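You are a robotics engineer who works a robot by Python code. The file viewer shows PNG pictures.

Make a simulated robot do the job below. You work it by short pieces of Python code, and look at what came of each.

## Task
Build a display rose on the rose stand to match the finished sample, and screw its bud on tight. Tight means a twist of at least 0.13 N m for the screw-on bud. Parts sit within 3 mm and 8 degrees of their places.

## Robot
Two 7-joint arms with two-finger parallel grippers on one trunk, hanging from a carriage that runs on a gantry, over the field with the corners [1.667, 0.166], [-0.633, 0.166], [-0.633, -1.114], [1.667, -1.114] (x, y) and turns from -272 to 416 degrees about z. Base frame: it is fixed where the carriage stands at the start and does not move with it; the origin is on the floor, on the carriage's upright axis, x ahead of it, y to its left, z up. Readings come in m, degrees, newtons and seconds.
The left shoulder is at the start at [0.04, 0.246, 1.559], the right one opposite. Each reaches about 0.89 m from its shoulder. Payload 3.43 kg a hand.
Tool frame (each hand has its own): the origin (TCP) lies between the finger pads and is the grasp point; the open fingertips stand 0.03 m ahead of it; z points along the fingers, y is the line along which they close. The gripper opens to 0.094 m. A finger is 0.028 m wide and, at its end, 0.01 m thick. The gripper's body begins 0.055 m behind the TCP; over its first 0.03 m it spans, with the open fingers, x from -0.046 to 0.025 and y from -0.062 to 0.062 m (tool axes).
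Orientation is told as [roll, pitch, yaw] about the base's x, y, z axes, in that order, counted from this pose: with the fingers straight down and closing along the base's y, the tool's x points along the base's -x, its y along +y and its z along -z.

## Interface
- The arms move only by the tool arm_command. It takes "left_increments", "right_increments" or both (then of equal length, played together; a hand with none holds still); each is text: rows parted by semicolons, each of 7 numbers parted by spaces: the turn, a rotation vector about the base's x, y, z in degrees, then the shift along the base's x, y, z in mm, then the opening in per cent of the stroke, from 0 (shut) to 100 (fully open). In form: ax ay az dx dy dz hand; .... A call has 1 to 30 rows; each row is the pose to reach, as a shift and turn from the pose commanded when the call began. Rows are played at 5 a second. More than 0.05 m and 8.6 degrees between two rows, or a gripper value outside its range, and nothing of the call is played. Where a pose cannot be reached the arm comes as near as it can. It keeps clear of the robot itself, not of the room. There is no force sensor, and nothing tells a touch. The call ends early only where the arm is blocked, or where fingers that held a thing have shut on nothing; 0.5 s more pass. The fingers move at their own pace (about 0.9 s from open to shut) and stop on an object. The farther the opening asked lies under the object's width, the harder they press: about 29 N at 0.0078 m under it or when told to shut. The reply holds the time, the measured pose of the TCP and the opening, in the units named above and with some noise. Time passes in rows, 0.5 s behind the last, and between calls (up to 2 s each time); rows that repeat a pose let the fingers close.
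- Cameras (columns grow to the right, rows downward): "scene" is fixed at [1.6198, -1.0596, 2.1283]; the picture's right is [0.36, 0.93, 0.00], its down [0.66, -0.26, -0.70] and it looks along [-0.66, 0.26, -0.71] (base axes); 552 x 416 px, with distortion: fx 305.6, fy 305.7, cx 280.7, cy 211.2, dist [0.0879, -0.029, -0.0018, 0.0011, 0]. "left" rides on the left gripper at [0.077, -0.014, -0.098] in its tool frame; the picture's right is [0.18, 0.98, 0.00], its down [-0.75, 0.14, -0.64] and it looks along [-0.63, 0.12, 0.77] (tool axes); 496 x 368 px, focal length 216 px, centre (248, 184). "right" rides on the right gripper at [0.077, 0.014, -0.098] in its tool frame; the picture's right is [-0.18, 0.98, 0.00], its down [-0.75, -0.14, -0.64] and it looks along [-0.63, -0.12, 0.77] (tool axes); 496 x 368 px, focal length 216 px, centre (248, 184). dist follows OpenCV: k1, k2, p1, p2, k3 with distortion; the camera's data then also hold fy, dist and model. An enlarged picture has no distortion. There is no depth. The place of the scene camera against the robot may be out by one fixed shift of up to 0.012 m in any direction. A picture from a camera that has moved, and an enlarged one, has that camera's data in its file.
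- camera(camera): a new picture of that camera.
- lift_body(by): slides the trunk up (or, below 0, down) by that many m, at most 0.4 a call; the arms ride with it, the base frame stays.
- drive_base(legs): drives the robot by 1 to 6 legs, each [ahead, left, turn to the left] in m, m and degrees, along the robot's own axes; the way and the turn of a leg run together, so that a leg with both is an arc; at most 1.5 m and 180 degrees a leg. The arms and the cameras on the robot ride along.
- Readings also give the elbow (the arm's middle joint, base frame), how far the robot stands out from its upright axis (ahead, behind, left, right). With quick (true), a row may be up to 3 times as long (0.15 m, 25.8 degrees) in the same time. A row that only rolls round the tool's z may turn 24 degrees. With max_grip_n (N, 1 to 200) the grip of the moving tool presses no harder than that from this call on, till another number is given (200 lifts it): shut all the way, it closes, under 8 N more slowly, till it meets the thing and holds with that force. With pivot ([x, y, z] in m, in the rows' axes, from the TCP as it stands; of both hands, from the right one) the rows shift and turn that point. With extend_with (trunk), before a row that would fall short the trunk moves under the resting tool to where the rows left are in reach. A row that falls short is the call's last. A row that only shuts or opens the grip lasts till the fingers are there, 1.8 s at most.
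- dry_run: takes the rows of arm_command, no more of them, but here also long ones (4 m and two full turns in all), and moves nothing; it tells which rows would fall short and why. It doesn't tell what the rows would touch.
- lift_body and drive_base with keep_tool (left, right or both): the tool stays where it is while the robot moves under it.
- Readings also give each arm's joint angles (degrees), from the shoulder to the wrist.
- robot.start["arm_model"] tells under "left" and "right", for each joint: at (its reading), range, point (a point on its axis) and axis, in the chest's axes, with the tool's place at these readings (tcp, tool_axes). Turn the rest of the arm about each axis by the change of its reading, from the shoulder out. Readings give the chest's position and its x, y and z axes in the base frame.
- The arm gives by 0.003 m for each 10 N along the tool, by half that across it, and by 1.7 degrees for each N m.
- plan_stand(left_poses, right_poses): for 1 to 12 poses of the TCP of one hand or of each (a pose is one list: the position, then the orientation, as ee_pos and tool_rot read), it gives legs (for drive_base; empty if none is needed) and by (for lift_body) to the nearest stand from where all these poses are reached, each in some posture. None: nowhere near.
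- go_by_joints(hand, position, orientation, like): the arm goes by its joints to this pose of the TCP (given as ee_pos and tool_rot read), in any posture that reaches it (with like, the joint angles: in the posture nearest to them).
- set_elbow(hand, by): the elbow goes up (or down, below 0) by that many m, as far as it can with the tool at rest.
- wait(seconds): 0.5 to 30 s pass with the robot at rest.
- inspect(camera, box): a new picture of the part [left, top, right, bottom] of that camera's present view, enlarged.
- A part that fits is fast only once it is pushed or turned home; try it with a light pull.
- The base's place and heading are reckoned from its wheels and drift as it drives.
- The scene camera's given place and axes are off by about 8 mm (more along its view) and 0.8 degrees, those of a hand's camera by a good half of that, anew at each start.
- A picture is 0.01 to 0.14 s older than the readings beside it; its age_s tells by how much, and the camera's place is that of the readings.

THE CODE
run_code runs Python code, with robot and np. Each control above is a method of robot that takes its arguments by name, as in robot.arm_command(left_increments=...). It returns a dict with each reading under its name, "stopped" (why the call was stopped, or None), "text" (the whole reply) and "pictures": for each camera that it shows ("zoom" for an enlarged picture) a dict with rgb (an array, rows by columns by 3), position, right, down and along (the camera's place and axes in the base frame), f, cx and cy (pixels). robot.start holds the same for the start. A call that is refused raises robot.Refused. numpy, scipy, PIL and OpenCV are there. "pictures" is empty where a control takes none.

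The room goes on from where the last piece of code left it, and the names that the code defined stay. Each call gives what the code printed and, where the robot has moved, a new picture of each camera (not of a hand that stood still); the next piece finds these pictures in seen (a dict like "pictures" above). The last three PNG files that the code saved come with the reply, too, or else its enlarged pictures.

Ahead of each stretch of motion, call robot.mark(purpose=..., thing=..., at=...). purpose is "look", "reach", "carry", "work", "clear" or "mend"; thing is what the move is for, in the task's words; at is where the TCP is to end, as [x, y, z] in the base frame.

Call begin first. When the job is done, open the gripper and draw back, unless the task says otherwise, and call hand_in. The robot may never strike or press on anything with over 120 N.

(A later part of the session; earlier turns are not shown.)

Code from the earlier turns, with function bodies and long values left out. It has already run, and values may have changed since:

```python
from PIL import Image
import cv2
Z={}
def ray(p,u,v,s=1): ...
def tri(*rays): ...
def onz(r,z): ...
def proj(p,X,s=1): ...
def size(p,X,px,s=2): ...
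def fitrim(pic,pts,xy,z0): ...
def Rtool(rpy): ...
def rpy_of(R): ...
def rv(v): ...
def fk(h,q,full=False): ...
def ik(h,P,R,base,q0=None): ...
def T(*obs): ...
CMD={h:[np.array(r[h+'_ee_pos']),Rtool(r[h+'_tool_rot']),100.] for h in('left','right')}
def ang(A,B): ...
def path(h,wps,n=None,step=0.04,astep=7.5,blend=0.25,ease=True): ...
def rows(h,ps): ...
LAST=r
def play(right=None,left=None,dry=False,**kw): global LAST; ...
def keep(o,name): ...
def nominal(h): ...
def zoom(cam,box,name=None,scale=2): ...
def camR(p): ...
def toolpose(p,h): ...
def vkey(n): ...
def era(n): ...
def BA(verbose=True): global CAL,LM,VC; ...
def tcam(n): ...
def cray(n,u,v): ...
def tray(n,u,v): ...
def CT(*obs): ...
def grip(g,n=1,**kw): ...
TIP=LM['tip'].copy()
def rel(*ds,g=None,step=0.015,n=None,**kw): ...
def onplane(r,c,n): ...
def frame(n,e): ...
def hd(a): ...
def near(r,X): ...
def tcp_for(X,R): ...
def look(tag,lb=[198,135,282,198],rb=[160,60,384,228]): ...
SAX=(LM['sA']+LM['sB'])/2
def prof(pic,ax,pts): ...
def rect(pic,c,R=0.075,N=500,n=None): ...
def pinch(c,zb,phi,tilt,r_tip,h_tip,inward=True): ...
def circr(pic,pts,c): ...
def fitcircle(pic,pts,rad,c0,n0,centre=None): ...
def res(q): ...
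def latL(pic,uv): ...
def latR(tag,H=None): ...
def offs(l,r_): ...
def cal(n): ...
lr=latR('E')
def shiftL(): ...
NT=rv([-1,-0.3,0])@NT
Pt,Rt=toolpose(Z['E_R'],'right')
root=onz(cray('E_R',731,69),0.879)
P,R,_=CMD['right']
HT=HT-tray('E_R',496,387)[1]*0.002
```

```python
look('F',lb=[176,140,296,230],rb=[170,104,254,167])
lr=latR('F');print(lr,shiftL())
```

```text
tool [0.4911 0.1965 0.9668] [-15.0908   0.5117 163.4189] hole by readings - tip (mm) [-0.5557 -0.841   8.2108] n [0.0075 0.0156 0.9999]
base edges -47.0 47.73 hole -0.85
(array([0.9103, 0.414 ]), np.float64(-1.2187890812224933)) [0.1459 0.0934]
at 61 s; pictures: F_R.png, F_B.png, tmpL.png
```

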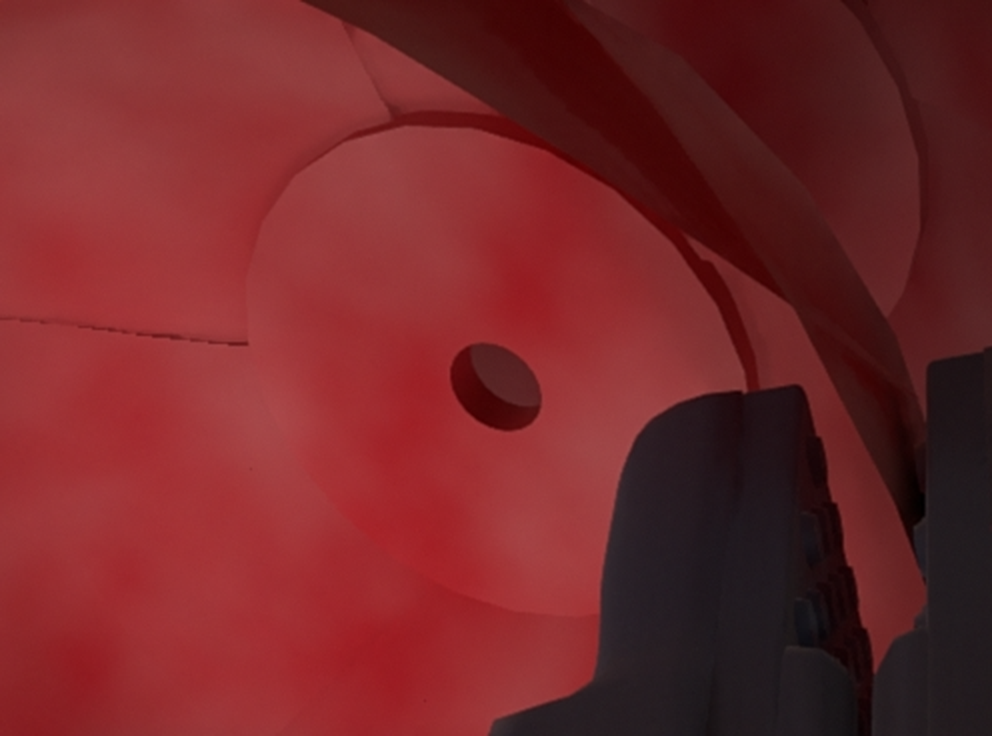

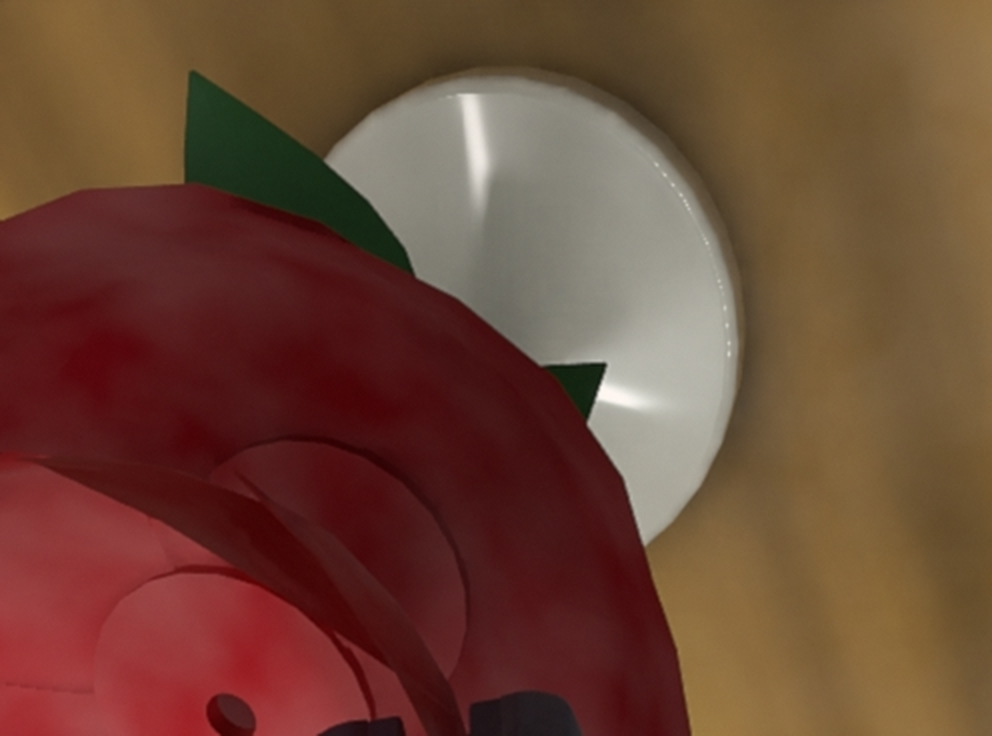

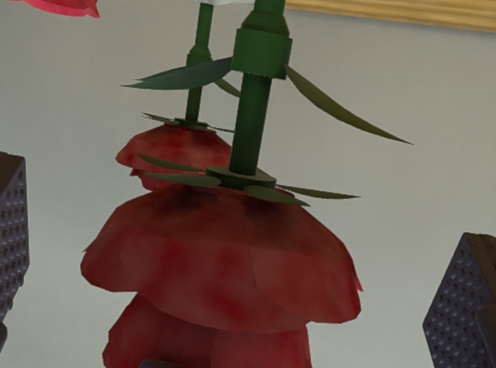

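View /workdir/runs/start0/F_L.png

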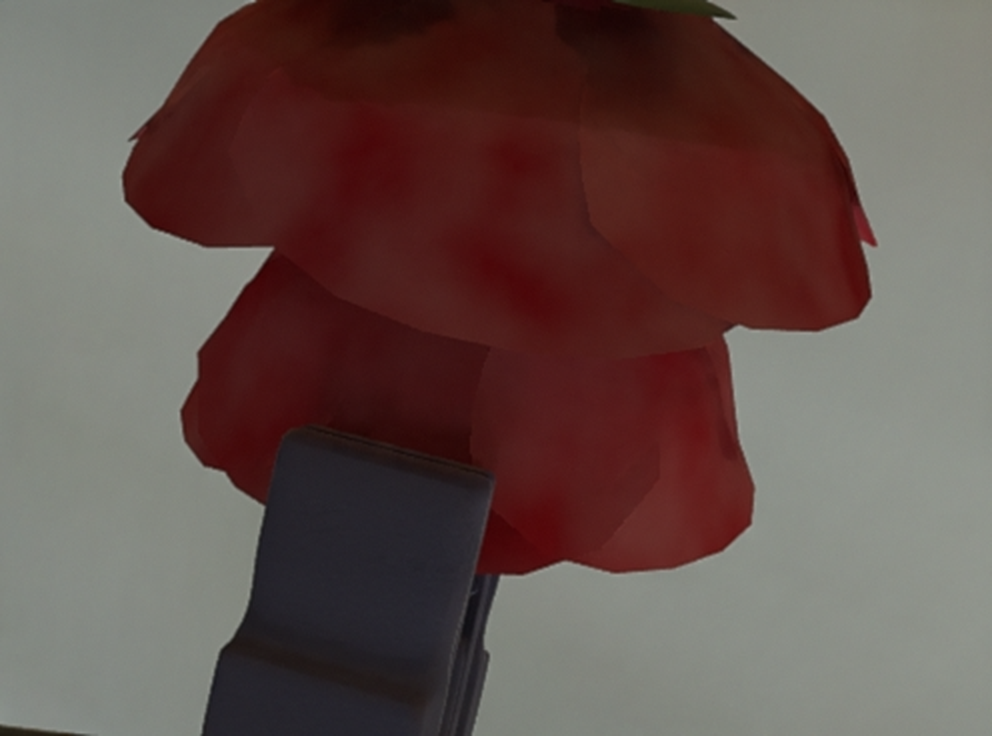

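```python
ds=[]
for a,b in [((150,553),(181,412)),((711,622),(754,487)),((165,503),(198,354)),((708,665),(751,525))]:
    A=latL('E_L',a);B=latL('F_L',b);ds.append((B[1]-A[1],B[2]-A[2]))
print(np.round(ds,2));dl,dz=np.mean(ds,0)
x=offs((A[0],2.4+dl),lr);print(29.5+dz)
```

```text
[[ -2.63 -25.73]
 [ -2.05 -25.32]
 [ -2.73 -26.59]
 [ -1.85 -26.66]]
L (array([ 0.8498, -0.5272]), np.float64(0.0831845969908982)) R (array([0.9103, 0.414 ]), np.float64(-1.2187890812224933)) => hole-tip [-0.7312 -1.3364]
3.42569290419409
at 61 s; pictures: none, as the robot has not moved
```

```python
P,R,_=CMD['right']
o=play([[P+np.array(d)/1000,R,0] for d in([0.6,1.4,-1],[0.6,1.4,-4],[0.6,1.4,-8.5])])
look('G',lb=[176,140,296,230],rb=[170,104,254,167])
```

```text
right pos [0.4905, 0.1986, 0.9582] rot [-15.0, 0.4, 163.4] w 0.0055 err mm [-1.2 -1.3 -0.1] deg 0.49 q [77.3, -18.8, -122.2, 89.4, -71.6, -23.6, 127.9]
t 61.9 stopped None chest [0.5808, -0.1023, 1.4387]
tool [0.4921 0.1988 0.9572] [-15.0527   0.5202 163.4075] hole by readings - tip (mm) [ 0.4585  1.4707 -1.4561] n [0.0075 0.0162 0.9998]
at 62 s; pictures: scene, right, G_L.png, G_R.png
```

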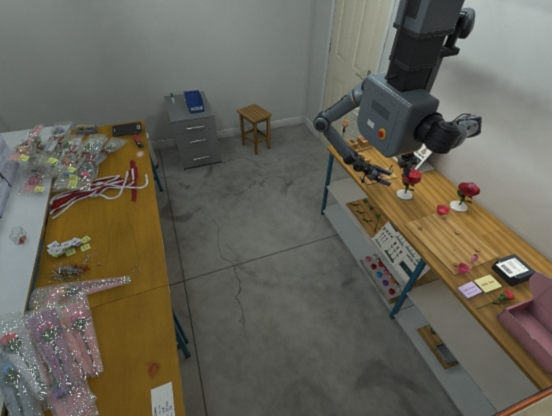

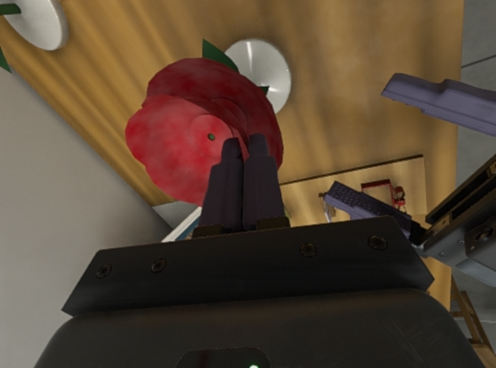

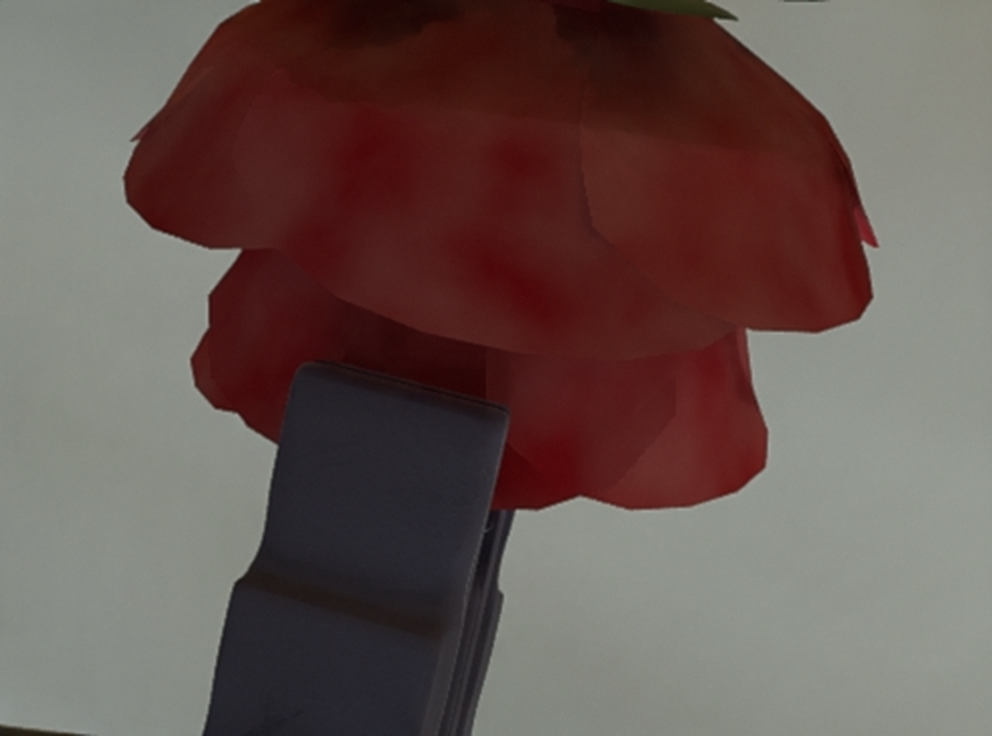

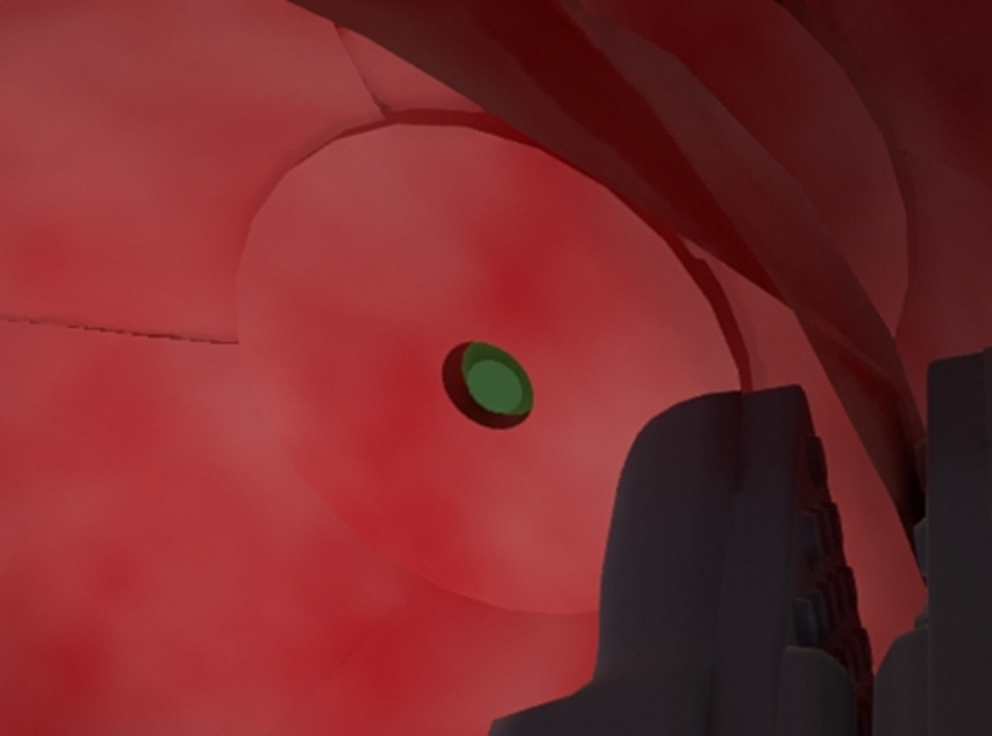

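```python
o=rel([0.2,0.3,-17.5],step=0.009)
look('H',lb=[176,125,296,215],rb=[120,60,320,210])
```

```text
right pos [0.4915, 0.1991, 0.9403] rot [-15.0, 0.4, 163.4] w 0.0054 err mm [-0.4 -1.1 -0.5] deg 0.49 q [73.1, -17.6, -121.5, 86.5, -72.1, -26.9, 124.6]
t 62.9 stopped None chest [0.5808, -0.1023, 1.4384]
tool [0.4917 0.2007 0.9401] [-15.0753   0.4795 163.3499] hole by readings - tip (mm) [  0.0788   3.4015 -18.4703] n [0.0081 0.0157 0.9998]
at 63 s; pictures: scene, right, H_L.png, H_R.png
```

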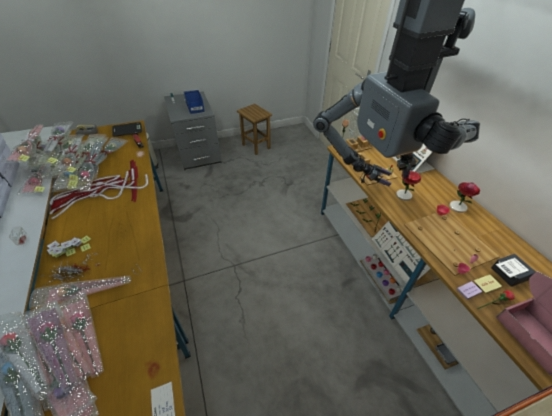

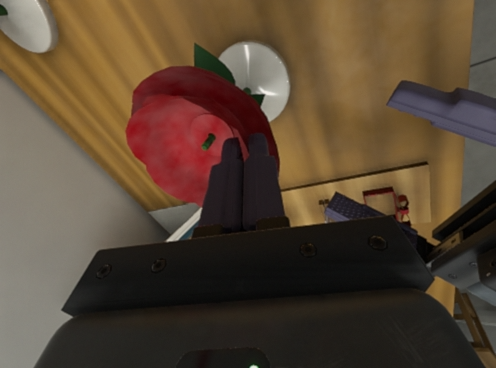

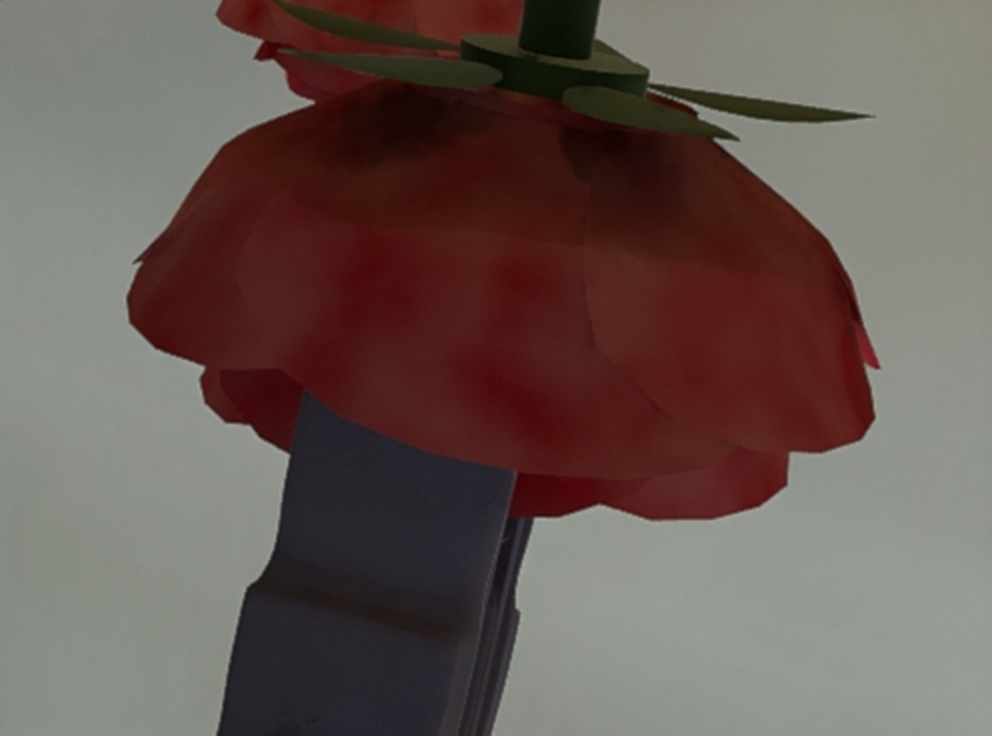

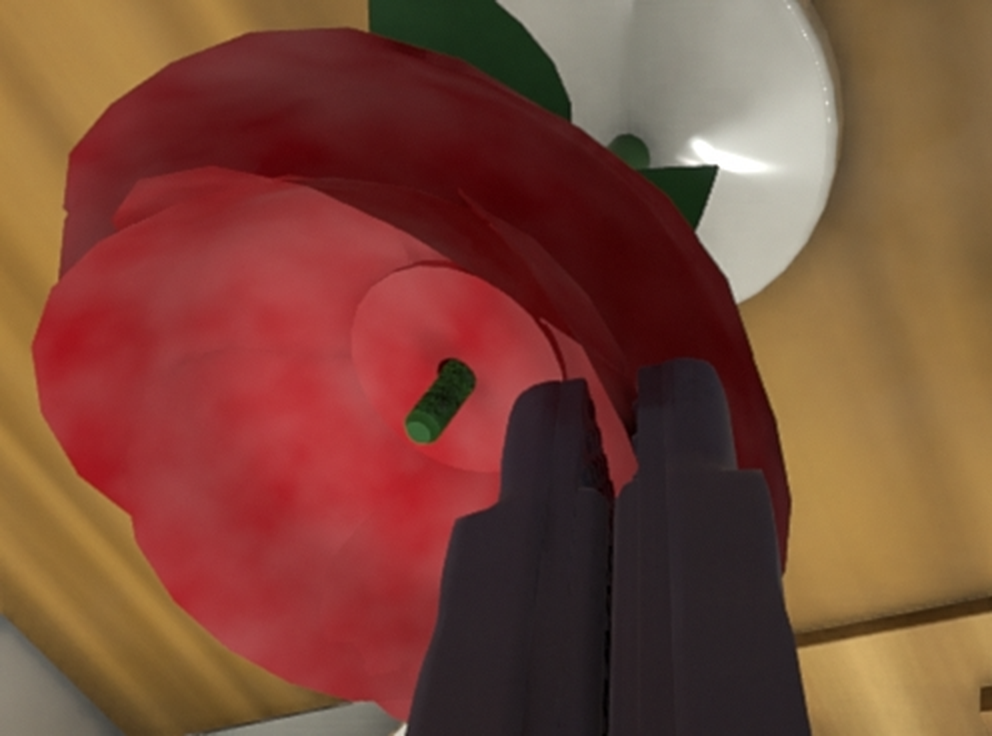

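```python
h3=LM['h3']
Image.fromarray(np.vstack([np.hstack([rect('b_sample',np.r_[SAX[:2],.926],.045),rect('s_sample',np.r_[SAX[:2],.926],.045),rect('a_sample',np.r_[SAX[:2],.926],.045)]),np.hstack([rect('a_c3',np.r_[h3[:2],.8105],.045),rect('c_c3',np.r_[h3[:2],.8105],.045),rect('D_c3',np.r_[h3[:2],.8105],.045)])])).save('rect.png')
```

```text
at 63 s; pictures: rect.png
```

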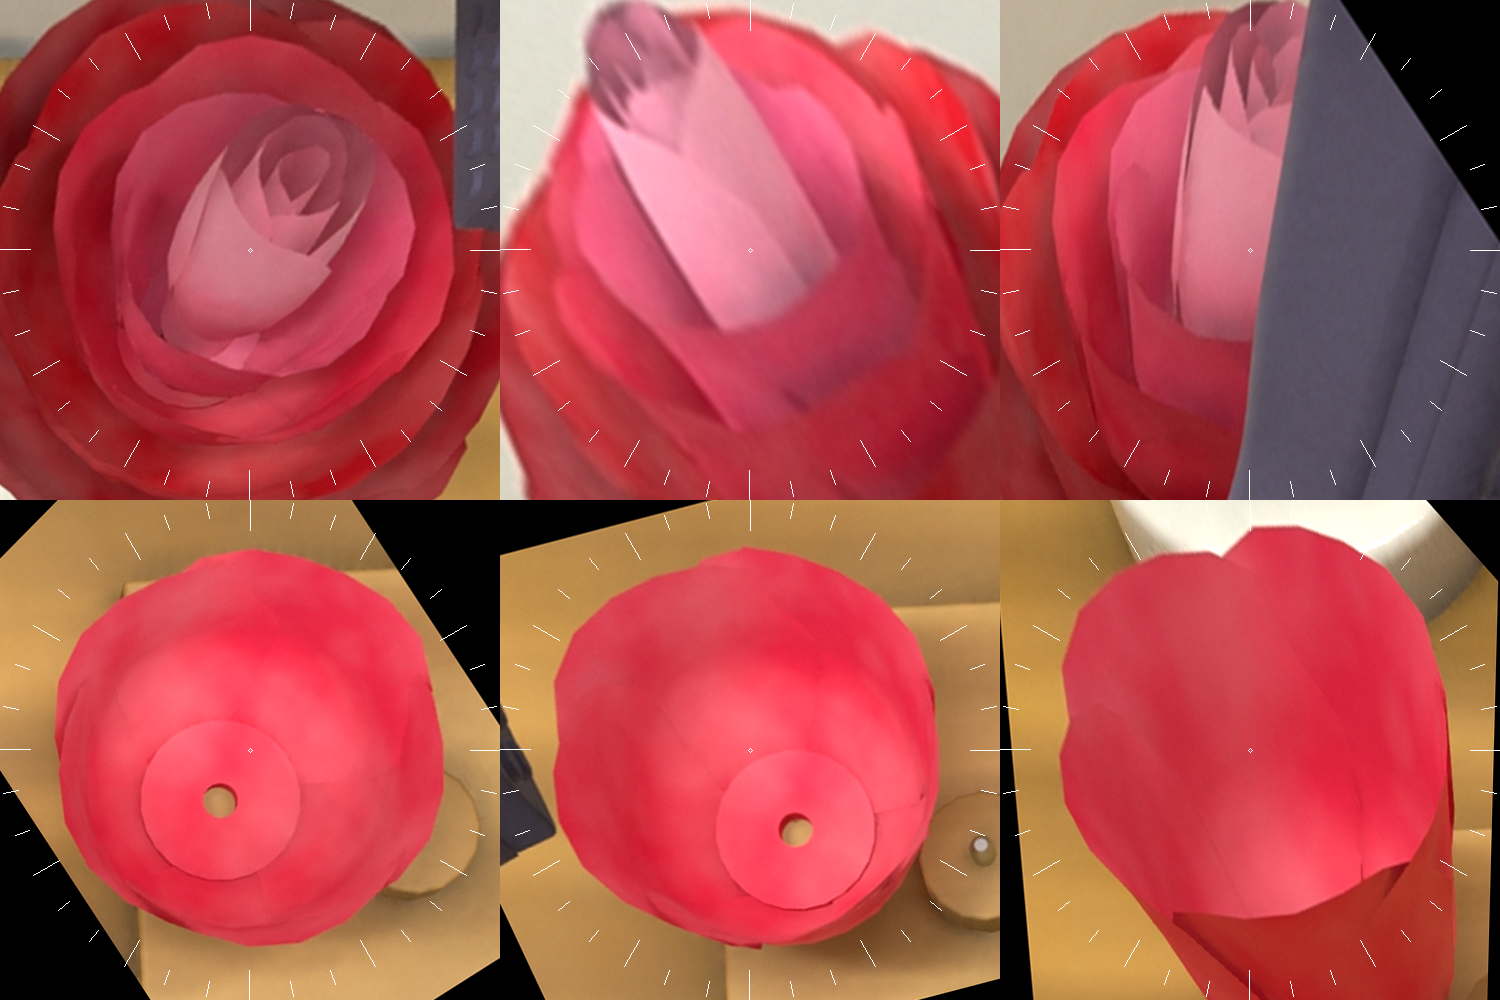

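```python
P,R,_=CMD['right']
robot.mark(purpose='clear',thing='second petal cup',at=list(P-R[:,2]*0.05+[0.03,0,0.01]))
o=grip(13.5)
o=play(path('right',[(P-R[:,2]*0.035,R,13.5),(P-R[:,2]*0.05+[0.03,0,0.01],R,94)],step=0.025))
zoom('left',[176,125,296,215],'I_L',2)
q0=np.array(o['right_joint angles']);base=(.581,-.1024,1.439,89.6)
Ph=np.r_[LM['h3'][:2]+[0,-0.02],0.96];q1,e=ik('right',Ph,Rtool([0,0,100]),base,[8,10,-30,95,0,-100,5]);print(q1,e)
for t in np.linspace(0,1,11):
    p,r_=fk('right',q0+(q1-q0)*t);Rb=rv([0,0,base[3]]);print(round(t,1),Rb@p+base[:3],rpy_of(Rb@r_).round())
```

```text
right pos [0.4915, 0.1992, 0.9402] rot [-15.0, 0.4, 163.4] w 0.0142 err mm [-0.4 -1.  -0.6] deg 0.49 q [73.1, -17.6, -121.5, 86.5, -72.1, -26.9, 124.6]
t 63.9 stopped None chest [0.5807, -0.1023, 1.4384]
right pos [0.5166, 0.1871, 0.9974] rot [-15.1, 0.7, 163.3] w 0.0879 err mm [-1.1 -0.8 -1.7] deg 0.5 q [81.6, -15.0, -118.4, 100.5, -76.9, -23.3, 134.5]
t 65.6 stopped None chest [0.5808, -0.1023, 1.4386]
[   2.    5.  -25.  102.   25. -104.  -10.] 0.0
0.0 [0.5161 0.1873 0.9982] [-15.   1. 163.]
0.1 [0.4167 0.1402 1.0171] [ -6. -15. 170.]
0.2 [0.3365 0.1263 1.0665] [ -2. -32. 170.]
0.3 [0.2875 0.1505 1.1254] [ -1. -45. 165.]
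0.4 [0.2762 0.206  1.1726] [ -0. -54. 155.]
0.5 [0.3033 0.2765 1.1925] [  1. -56. 142.]
0.6 [0.3636 0.342  1.179 ] [  0. -52. 130.]
0.7 [0.4473 0.3843 1.1361] [ -1. -42. 120.]
0.8 [0.5426 0.3922 1.0754] [ -2. -29. 112.]
0.9 [0.6378 0.3637 1.0109] [ -2. -14. 105.]
1.0 [0.724  0.3052 0.9556] [  0.   1. 100.]
at 66 s; pictures: scene, right, I_L.png
```

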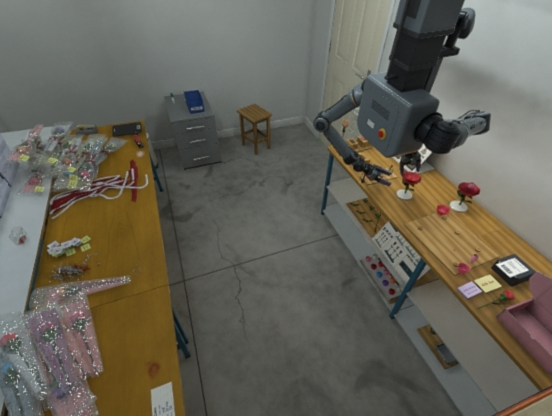

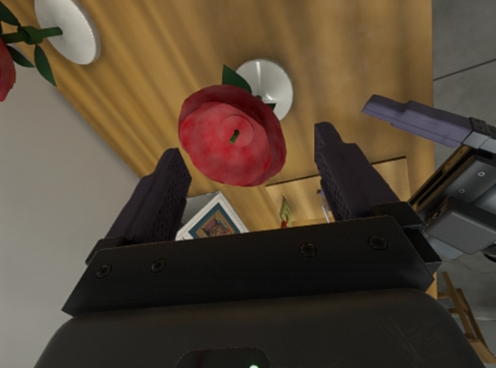

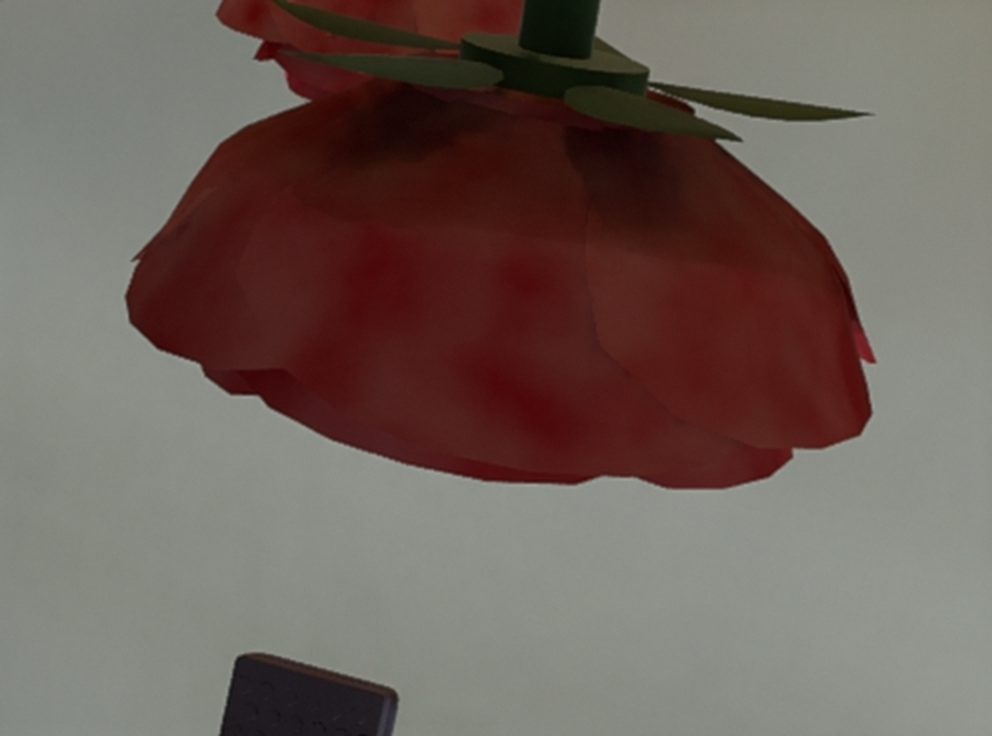

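```python
zoom('right',[160,80,304,188],'I_R',2)
h3=LM['h3']
for yaw in (100,135,170):
    Rg=Rtool([0,0,yaw]);Pg=np.r_[h3[:2],0.834];Rp=Rtool([0,0,yaw+20])
    W=[(Pg+[-0.03,-0.03,0.10],Rg,94),(Pg+[0,0,0.035],Rg,94),(Pg,Rg,94),(Pg+[-0.02,-0.02,0.07],Rg,94),(TIP+[0.1,0.03,0.105],Rp,94),(TIP+[0,0,0.105],Rp,94),(TIP+[0,0,0.045],Rp,94)]
    print(yaw,end=' ');play([list(w) for w in W],dry=True)
print(LAST['right_elbow'])
```

```text
100 every row is in reach
135 every row is in reach
170 every row is in reach
[0.7162, 0.2519, 1.3771]
at 66 s; pictures: scene, I_R.png
```

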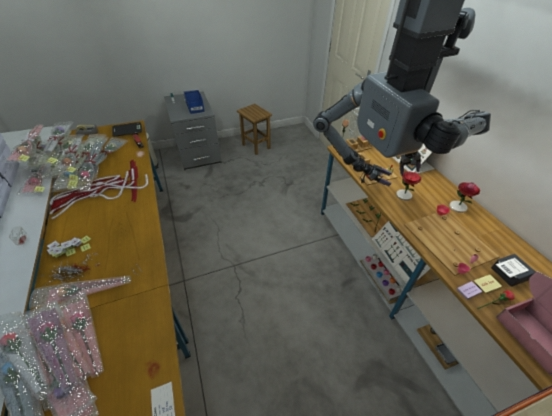

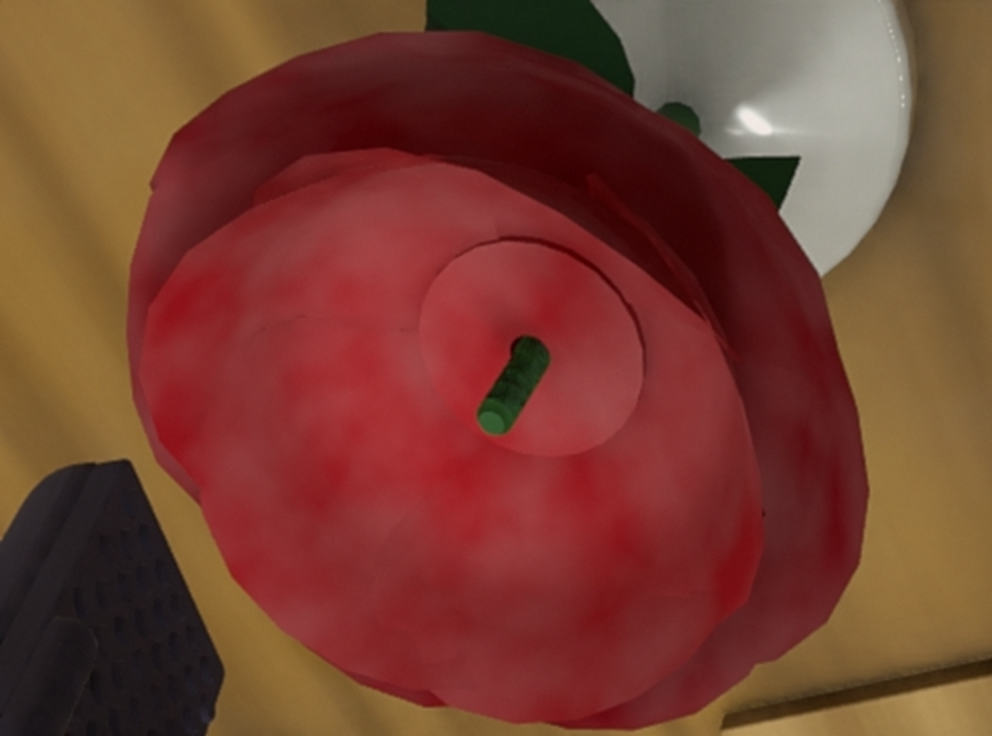

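```python
print('tip seen',onz(cray('I_R',492,422),TIP[2])-TIP, 'root z',tri(cray('I_R',530,354),(onz(cray('I_R',492,422),TIP[2]),np.array([0,0,1.]))))
Rg=Rtool([0,0,100]);Pg=np.r_[h3[:2],0.834]
robot.mark(purpose='reach',thing='third petal cup',at=list(Pg))
pr=path('right',[([0.64,0.27,0.985],Rtool([-4,0,122]),94),(Pg+[-0.005,-0.005,0.08],Rg,94),(Pg+[0,0,0.03],Rg,94)])
d=play(pr,dry=True)
if 'every row' in d['text']: o=play(pr);print(o['right_elbow'])
```

```text
tip seen [0.0003 0.0023 0.    ] root z (array([0.5067, 0.2423, 0.8851]), [0.3, 0.3])
every row is in reach
right pos [0.728, 0.3312, 0.8633] rot [0.2, 0.2, 100.5] w 0.0879 err mm [ 0.9 -0.3 -0.7] deg 0.57 q [70.1, 21.0, -120.1, 79.2, -50.1, -11.6, 138.0]
t 68.2 stopped None chest [0.5807, -0.1023, 1.4388]
[0.9248, 0.2388, 1.3115]
at 68 s; pictures: scene, right
```

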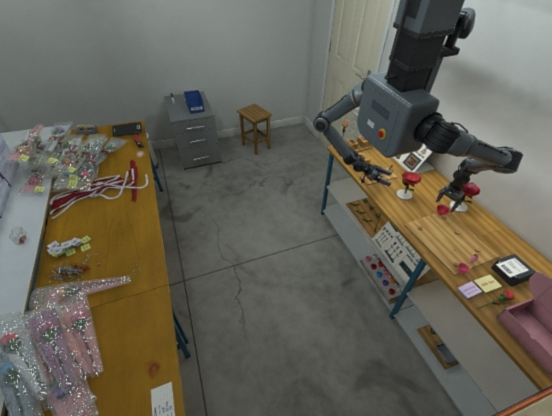

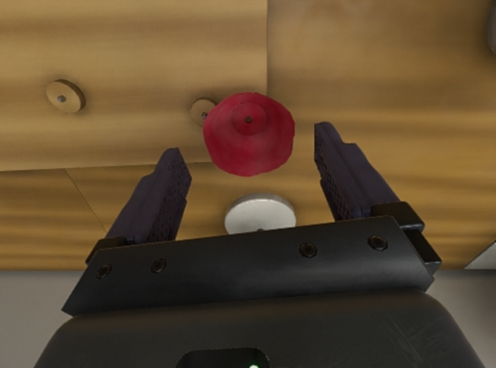

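```python
zoom('right',[150,60,350,210],'J_R',2)
print(proj(cal('J_R'),h3,2),toolpose(Z['J_R'],'right')[0])
```

```text
[490.0889 290.8233] [0.7282 0.3312 0.8629]
at 68 s; pictures: J_R.png
```

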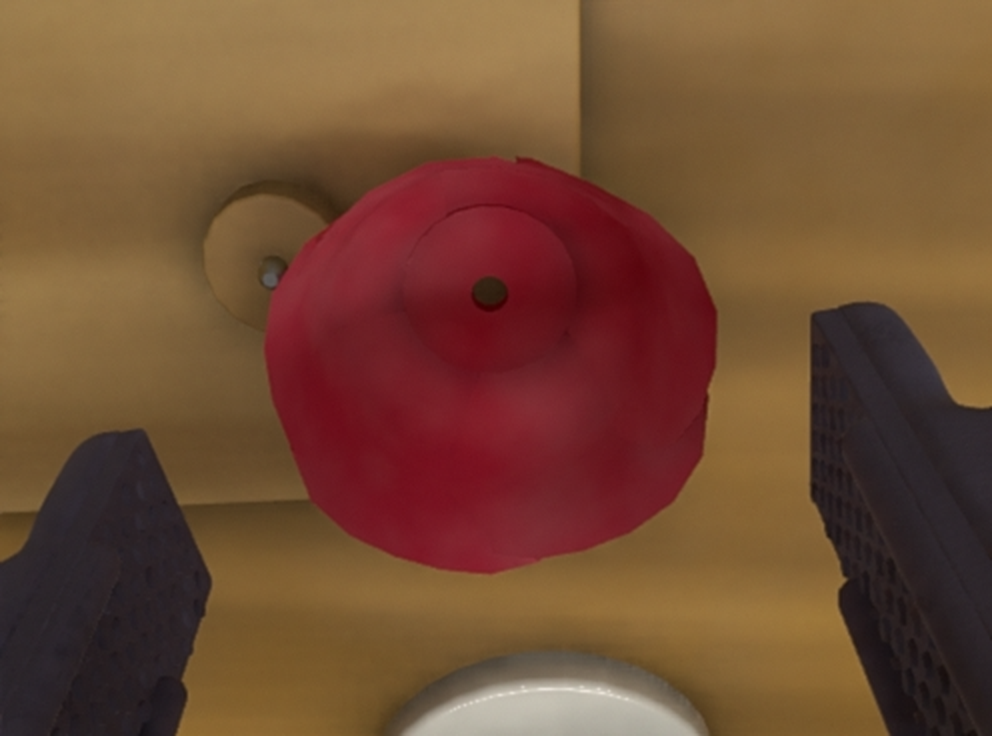

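```python
Pg=np.r_[h3[:2]+[-0.0005,0.0004],0.8325]
o=play(path('right',[(Pg,Rg,86)],step=0.016))
zoom('right',[150,60,350,210],'K_R',2)
o=grip(0,max_grip_n=10)
zoom('right',[150,60,350,210],'L_R',2)
if o['right_width']>0.055:
    robot.mark(purpose='carry',thing='third petal cup',at=[TIP[0],TIP[1],0.952])
    o=rel([-2,-1,20],[-14,-10,55],step=0.025)
    zoom('right',[150,60,350,210],'M_R',2)
```

```text
right pos [0.7262, 0.3317, 0.8314] rot [0.2, 0.3, 100.4] w 0.081 err mm [-0.4 -0.2 -1.1] deg 0.54 q [66.3, 18.3, -120.5, 72.5, -47.6, -10.8, 135.2]
t 69.3 stopped None chest [0.5808, -0.1023, 1.4387]
right pos [0.7265, 0.3319, 0.8307] rot [0.2, 0.2, 100.4] w 0.0691 err mm [-0.1  0.  -1.8] deg 0.49 q [66.3, 18.5, -120.4, 72.6, -47.6, -10.9, 135.2]
t 70.7 stopped None chest [0.5808, -0.1023, 1.4387]
right pos [0.7118, 0.3229, 0.8859] rot [0.1, 0.2, 100.4] w 0.0691 err mm [-0.8  1.  -1.6] deg 0.46 q [71.9, 21.3, -118.3, 84.1, -53.6, -13.2, 141.8]
t 71.9 stopped None chest [0.5807, -0.1023, 1.4385]
at 72 s; pictures: scene, right, K_R.png, L_R.png, M_R.png
```

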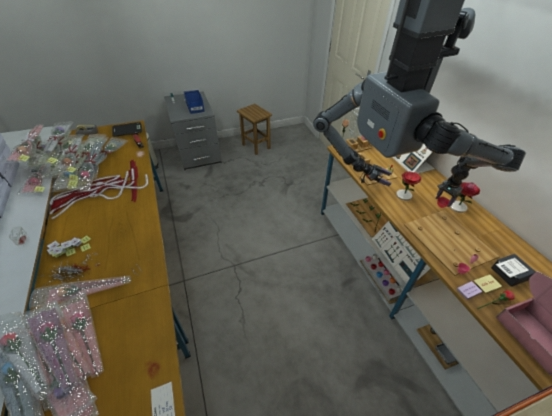

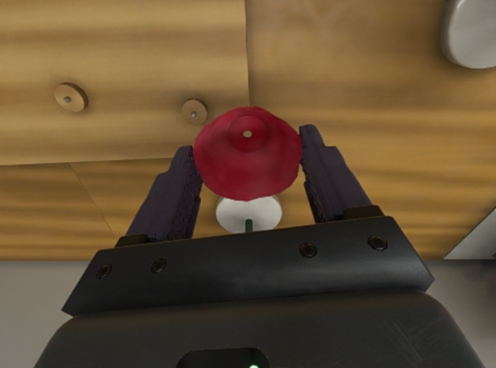

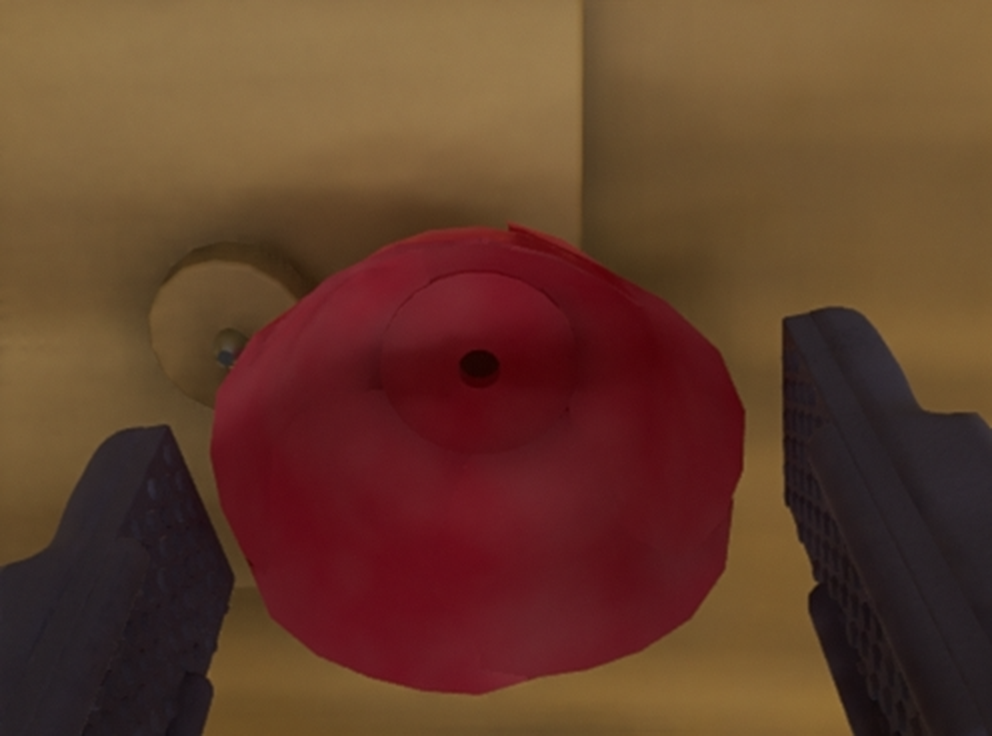

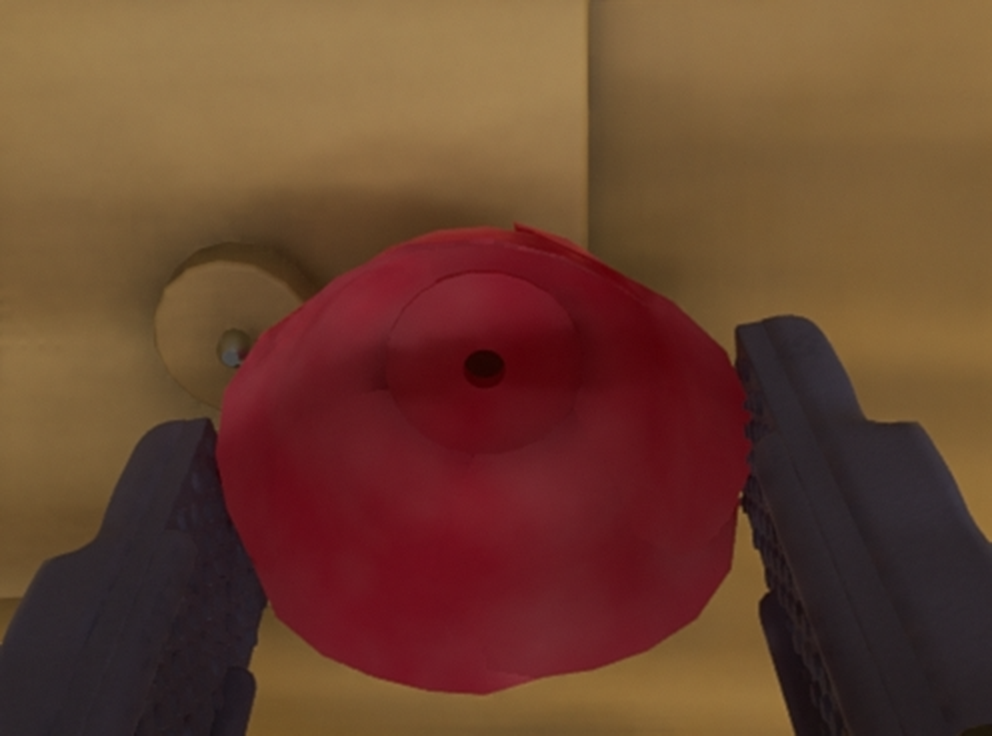

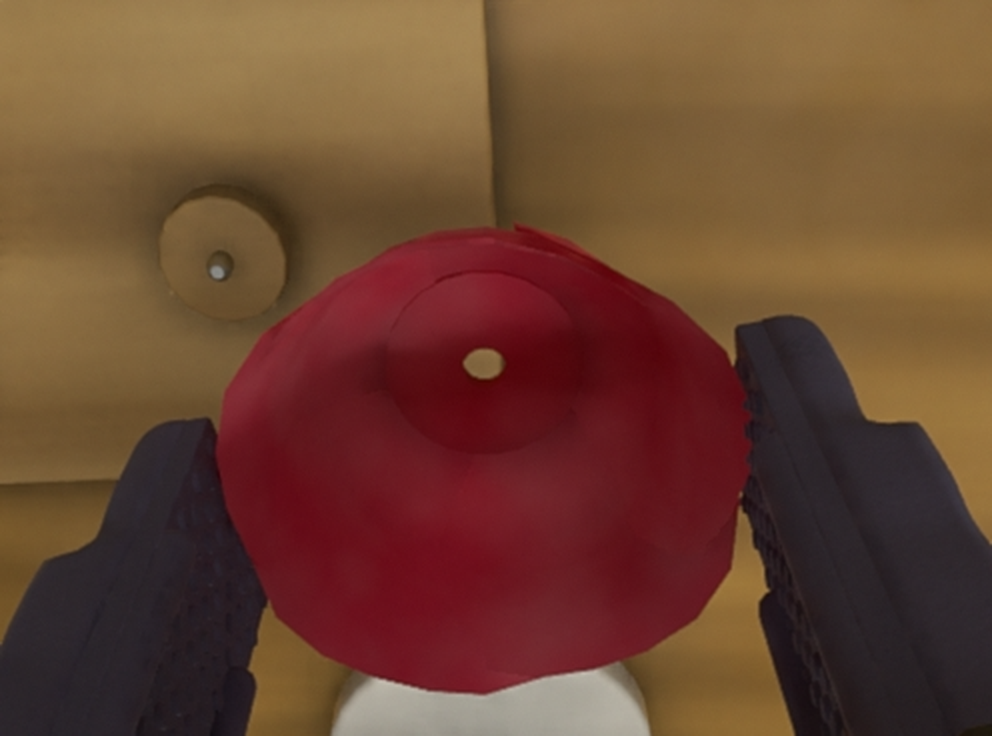

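```python
Ru=Rtool([0.2,0.2,100.4]);NT=Ru.T@[0,0,1];HT=onplane(tray('M_R',484,368),np.array([0,0,0.0577]),np.array([0,0,1.]));print(HT)
Rp=rv([0,0,20])@Rtool([0,0,100]);Pp=tcp_for(TIP+[0,0.001,0.045],Rp)
pr=path('right',[(Pp+[0.125,0.05,-0.012],Rtool([0,0,110]),0),(Pp+[0.02,0.008,0.003],Rp,0),(Pp,Rp,0)])
for p in pr: print(p[0]+p[1]@HT-TIP)
d=play(pr+[[Pp+[0,0,-.062],Rp,0]],dry=True)
if 'every row' in d['text']: o=play(pr)
```

```text
[ 0.0001 -0.0002  0.0577]
[ 0.1952  0.0776 -0.061 ]
[ 0.1722  0.0689 -0.0302]
[0.1492 0.0602 0.0006]
[0.1247 0.0508 0.0284]
[0.0907 0.0372 0.0379]
[0.0544 0.0227 0.0431]
[0.0181 0.0082 0.0465]
[0.    0.001 0.045]
every row is in reach
right pos [0.5049, 0.2394, 1.0097] rot [0.0, 0.0, 120.2] w 0.0691 err mm [-1.1 -1.4  0.8] deg 0.2 q [80.5, -5.1, -110.2, 91.0, -70.9, -9.7, 155.6]
t 74.0 stopped None chest [0.5808, -0.1022, 1.4392]
at 74 s; pictures: scene, right
```

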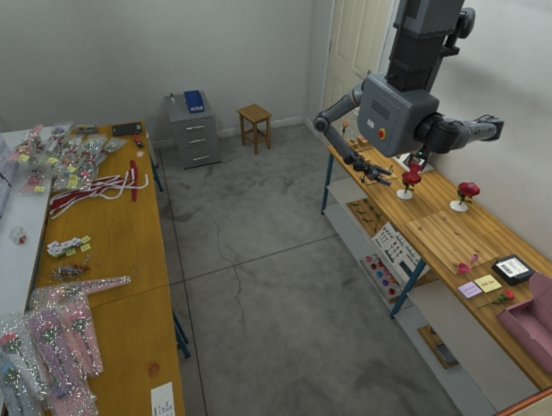

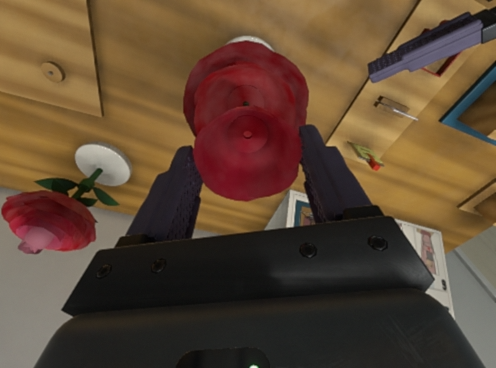

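```python
look('N',lb=[170,145,290,235],rb=[205,84,289,147])
print(shiftL())
```

```text
tool [0.5046 0.2408 1.0099] [  0.026    0.0438 120.2858] hole by readings - tip (mm) [-1.362   0.9183 46.0358] n [-0.0012 -0.0039  1.    ]
[ 0.1689 -0.068 ]
at 74 s; pictures: N_L.png, N_R.png, tmpL.png
```

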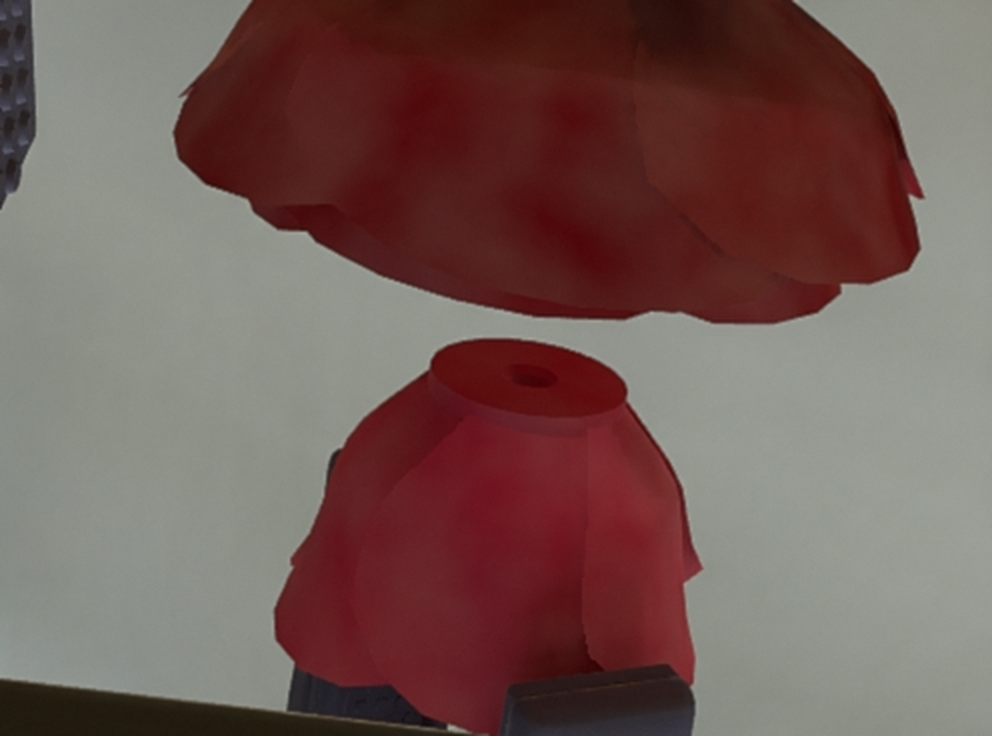

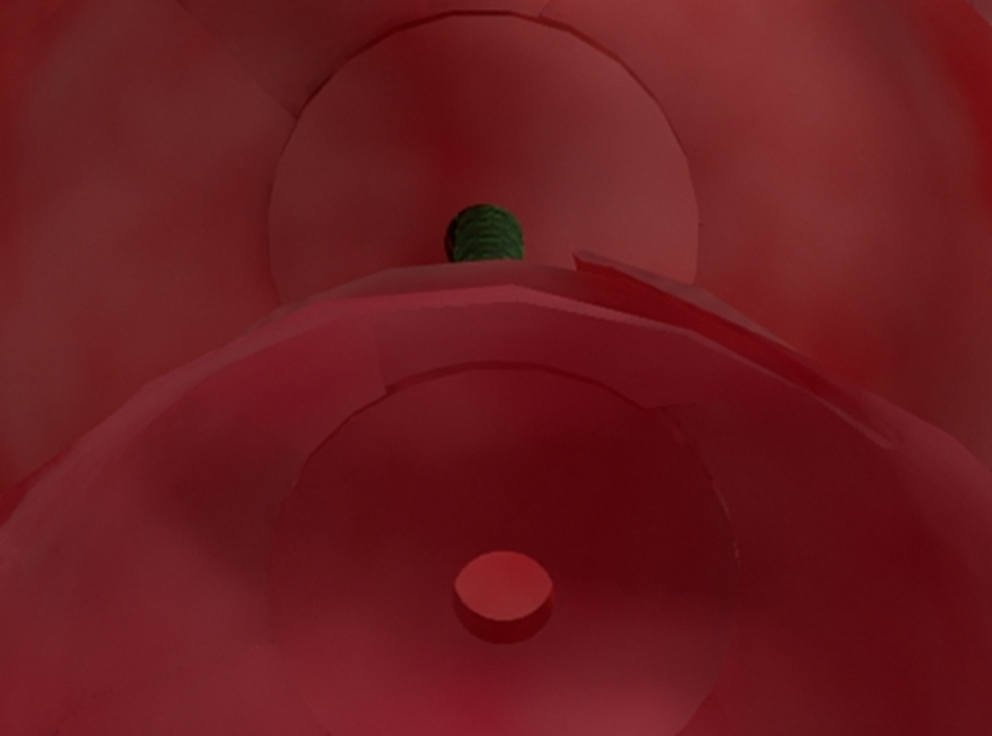

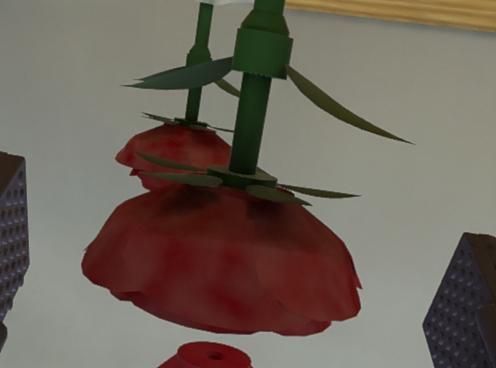

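```python
def stemL():
    zoom('left',[205,80,289,143],'tmpS',None);p=cal('tmpS');g=p['rgb'].astype(float).sum(2)
    out=[]
    for z in np.linspace(0.848,0.858,6):
        c=p['position'];n=np.r_[TIP[:2]-c[:2],0];n/=np.linalg.norm(n);t=np.array([n[1],-n[0],0])
        s=np.linspace(-9,9,181);uv=proj(p,np.r_[TIP[:2],z]+np.outer(s/1000,t))-.5
        v=cv2.remap(g.astype('f4'),uv[None,:,0].astype('f4'),uv[None,:,1].astype('f4'),cv2.INTER_LINEAR)[0];dv=np.gradient(v)
        out.append((s[np.argmin(dv[:70])]+s[110+np.argmax(dv[110:])])/2)
    return np.median(out)
print('stem lateral now',stemL(),'at first',latL('e_sample',(674,503))[1],latL('e_sample',(731,130))[1:])
HT=onplane(tray('N_R',503,597),np.array([0,0,0.0577]),np.array([0,0,1.]));print(HT)
Pt,Rt=toolpose(Z['N_R'],'right');root=onz(cray('N_R',486,238),0.8837);print('root',(root-TIP)*1000,'hole-root',(Pt+Rt@HT-root)*1000)
print(latL('N_L',(532,376)))
```

```text
stem lateral now 0.20000000000000084 at first -0.05557980911519732 (np.float64(0.3834613388819872), np.float64(-71.88356578671684))
[-0.     -0.0002  0.0577]
root [  0.2399   1.663  -22.499 ] hole-root [-1.672  -0.6757 68.5348]
(array([ 0.8498, -0.5272]), np.float64(-1.4169492195778075), np.float64(41.233301154382175))
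at 74 s; pictures: tmpS.png
```

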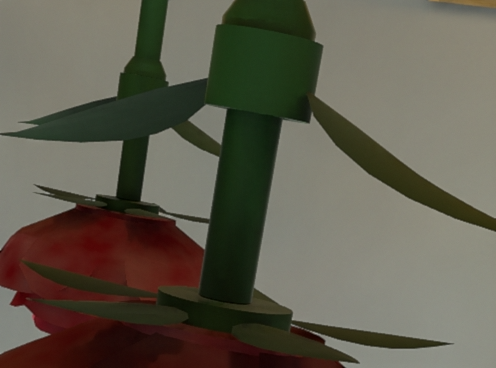

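```python
o=rel([1.3,0.3,-15],[1.3,0.3,-37.5],n=4)
```

```text
right pos [0.5078, 0.2418, 0.9705] rot [0.1, 0.1, 120.2] w 0.0691 err mm [ 0.5  0.7 -0.9] deg 0.24 q [76.6, -5.6, -113.1, 86.5, -67.4, -11.9, 151.8]
t 75.1 stopped None chest [0.5808, -0.1023, 1.4392]
at 75 s; pictures: scene, right
```

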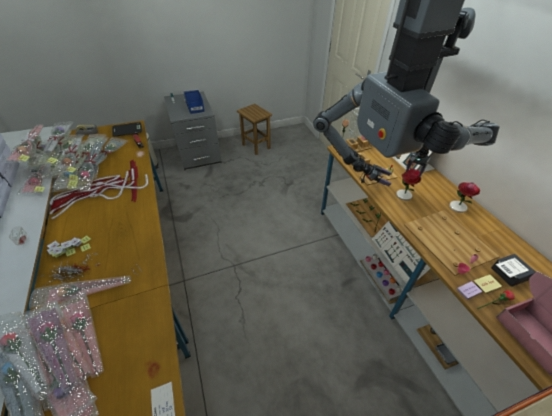

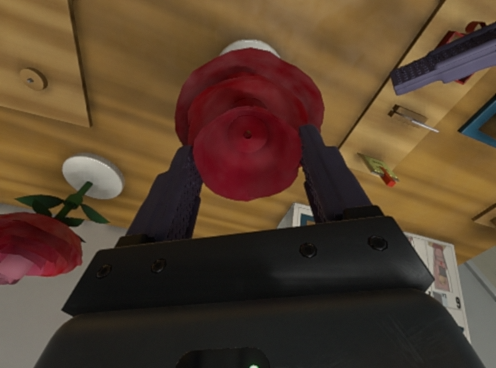

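```python
look('O',lb=[170,145,290,235],rb=[205,84,289,147])
```

```text
tool [0.5074 0.2415 0.9713] [  0.1125   0.0996 120.2738] hole by readings - tip (mm) [1.2566 1.6432 7.4398] n [-0.0004 -0.0023  1.    ]
at 75 s; pictures: O_L.png, O_R.png
```

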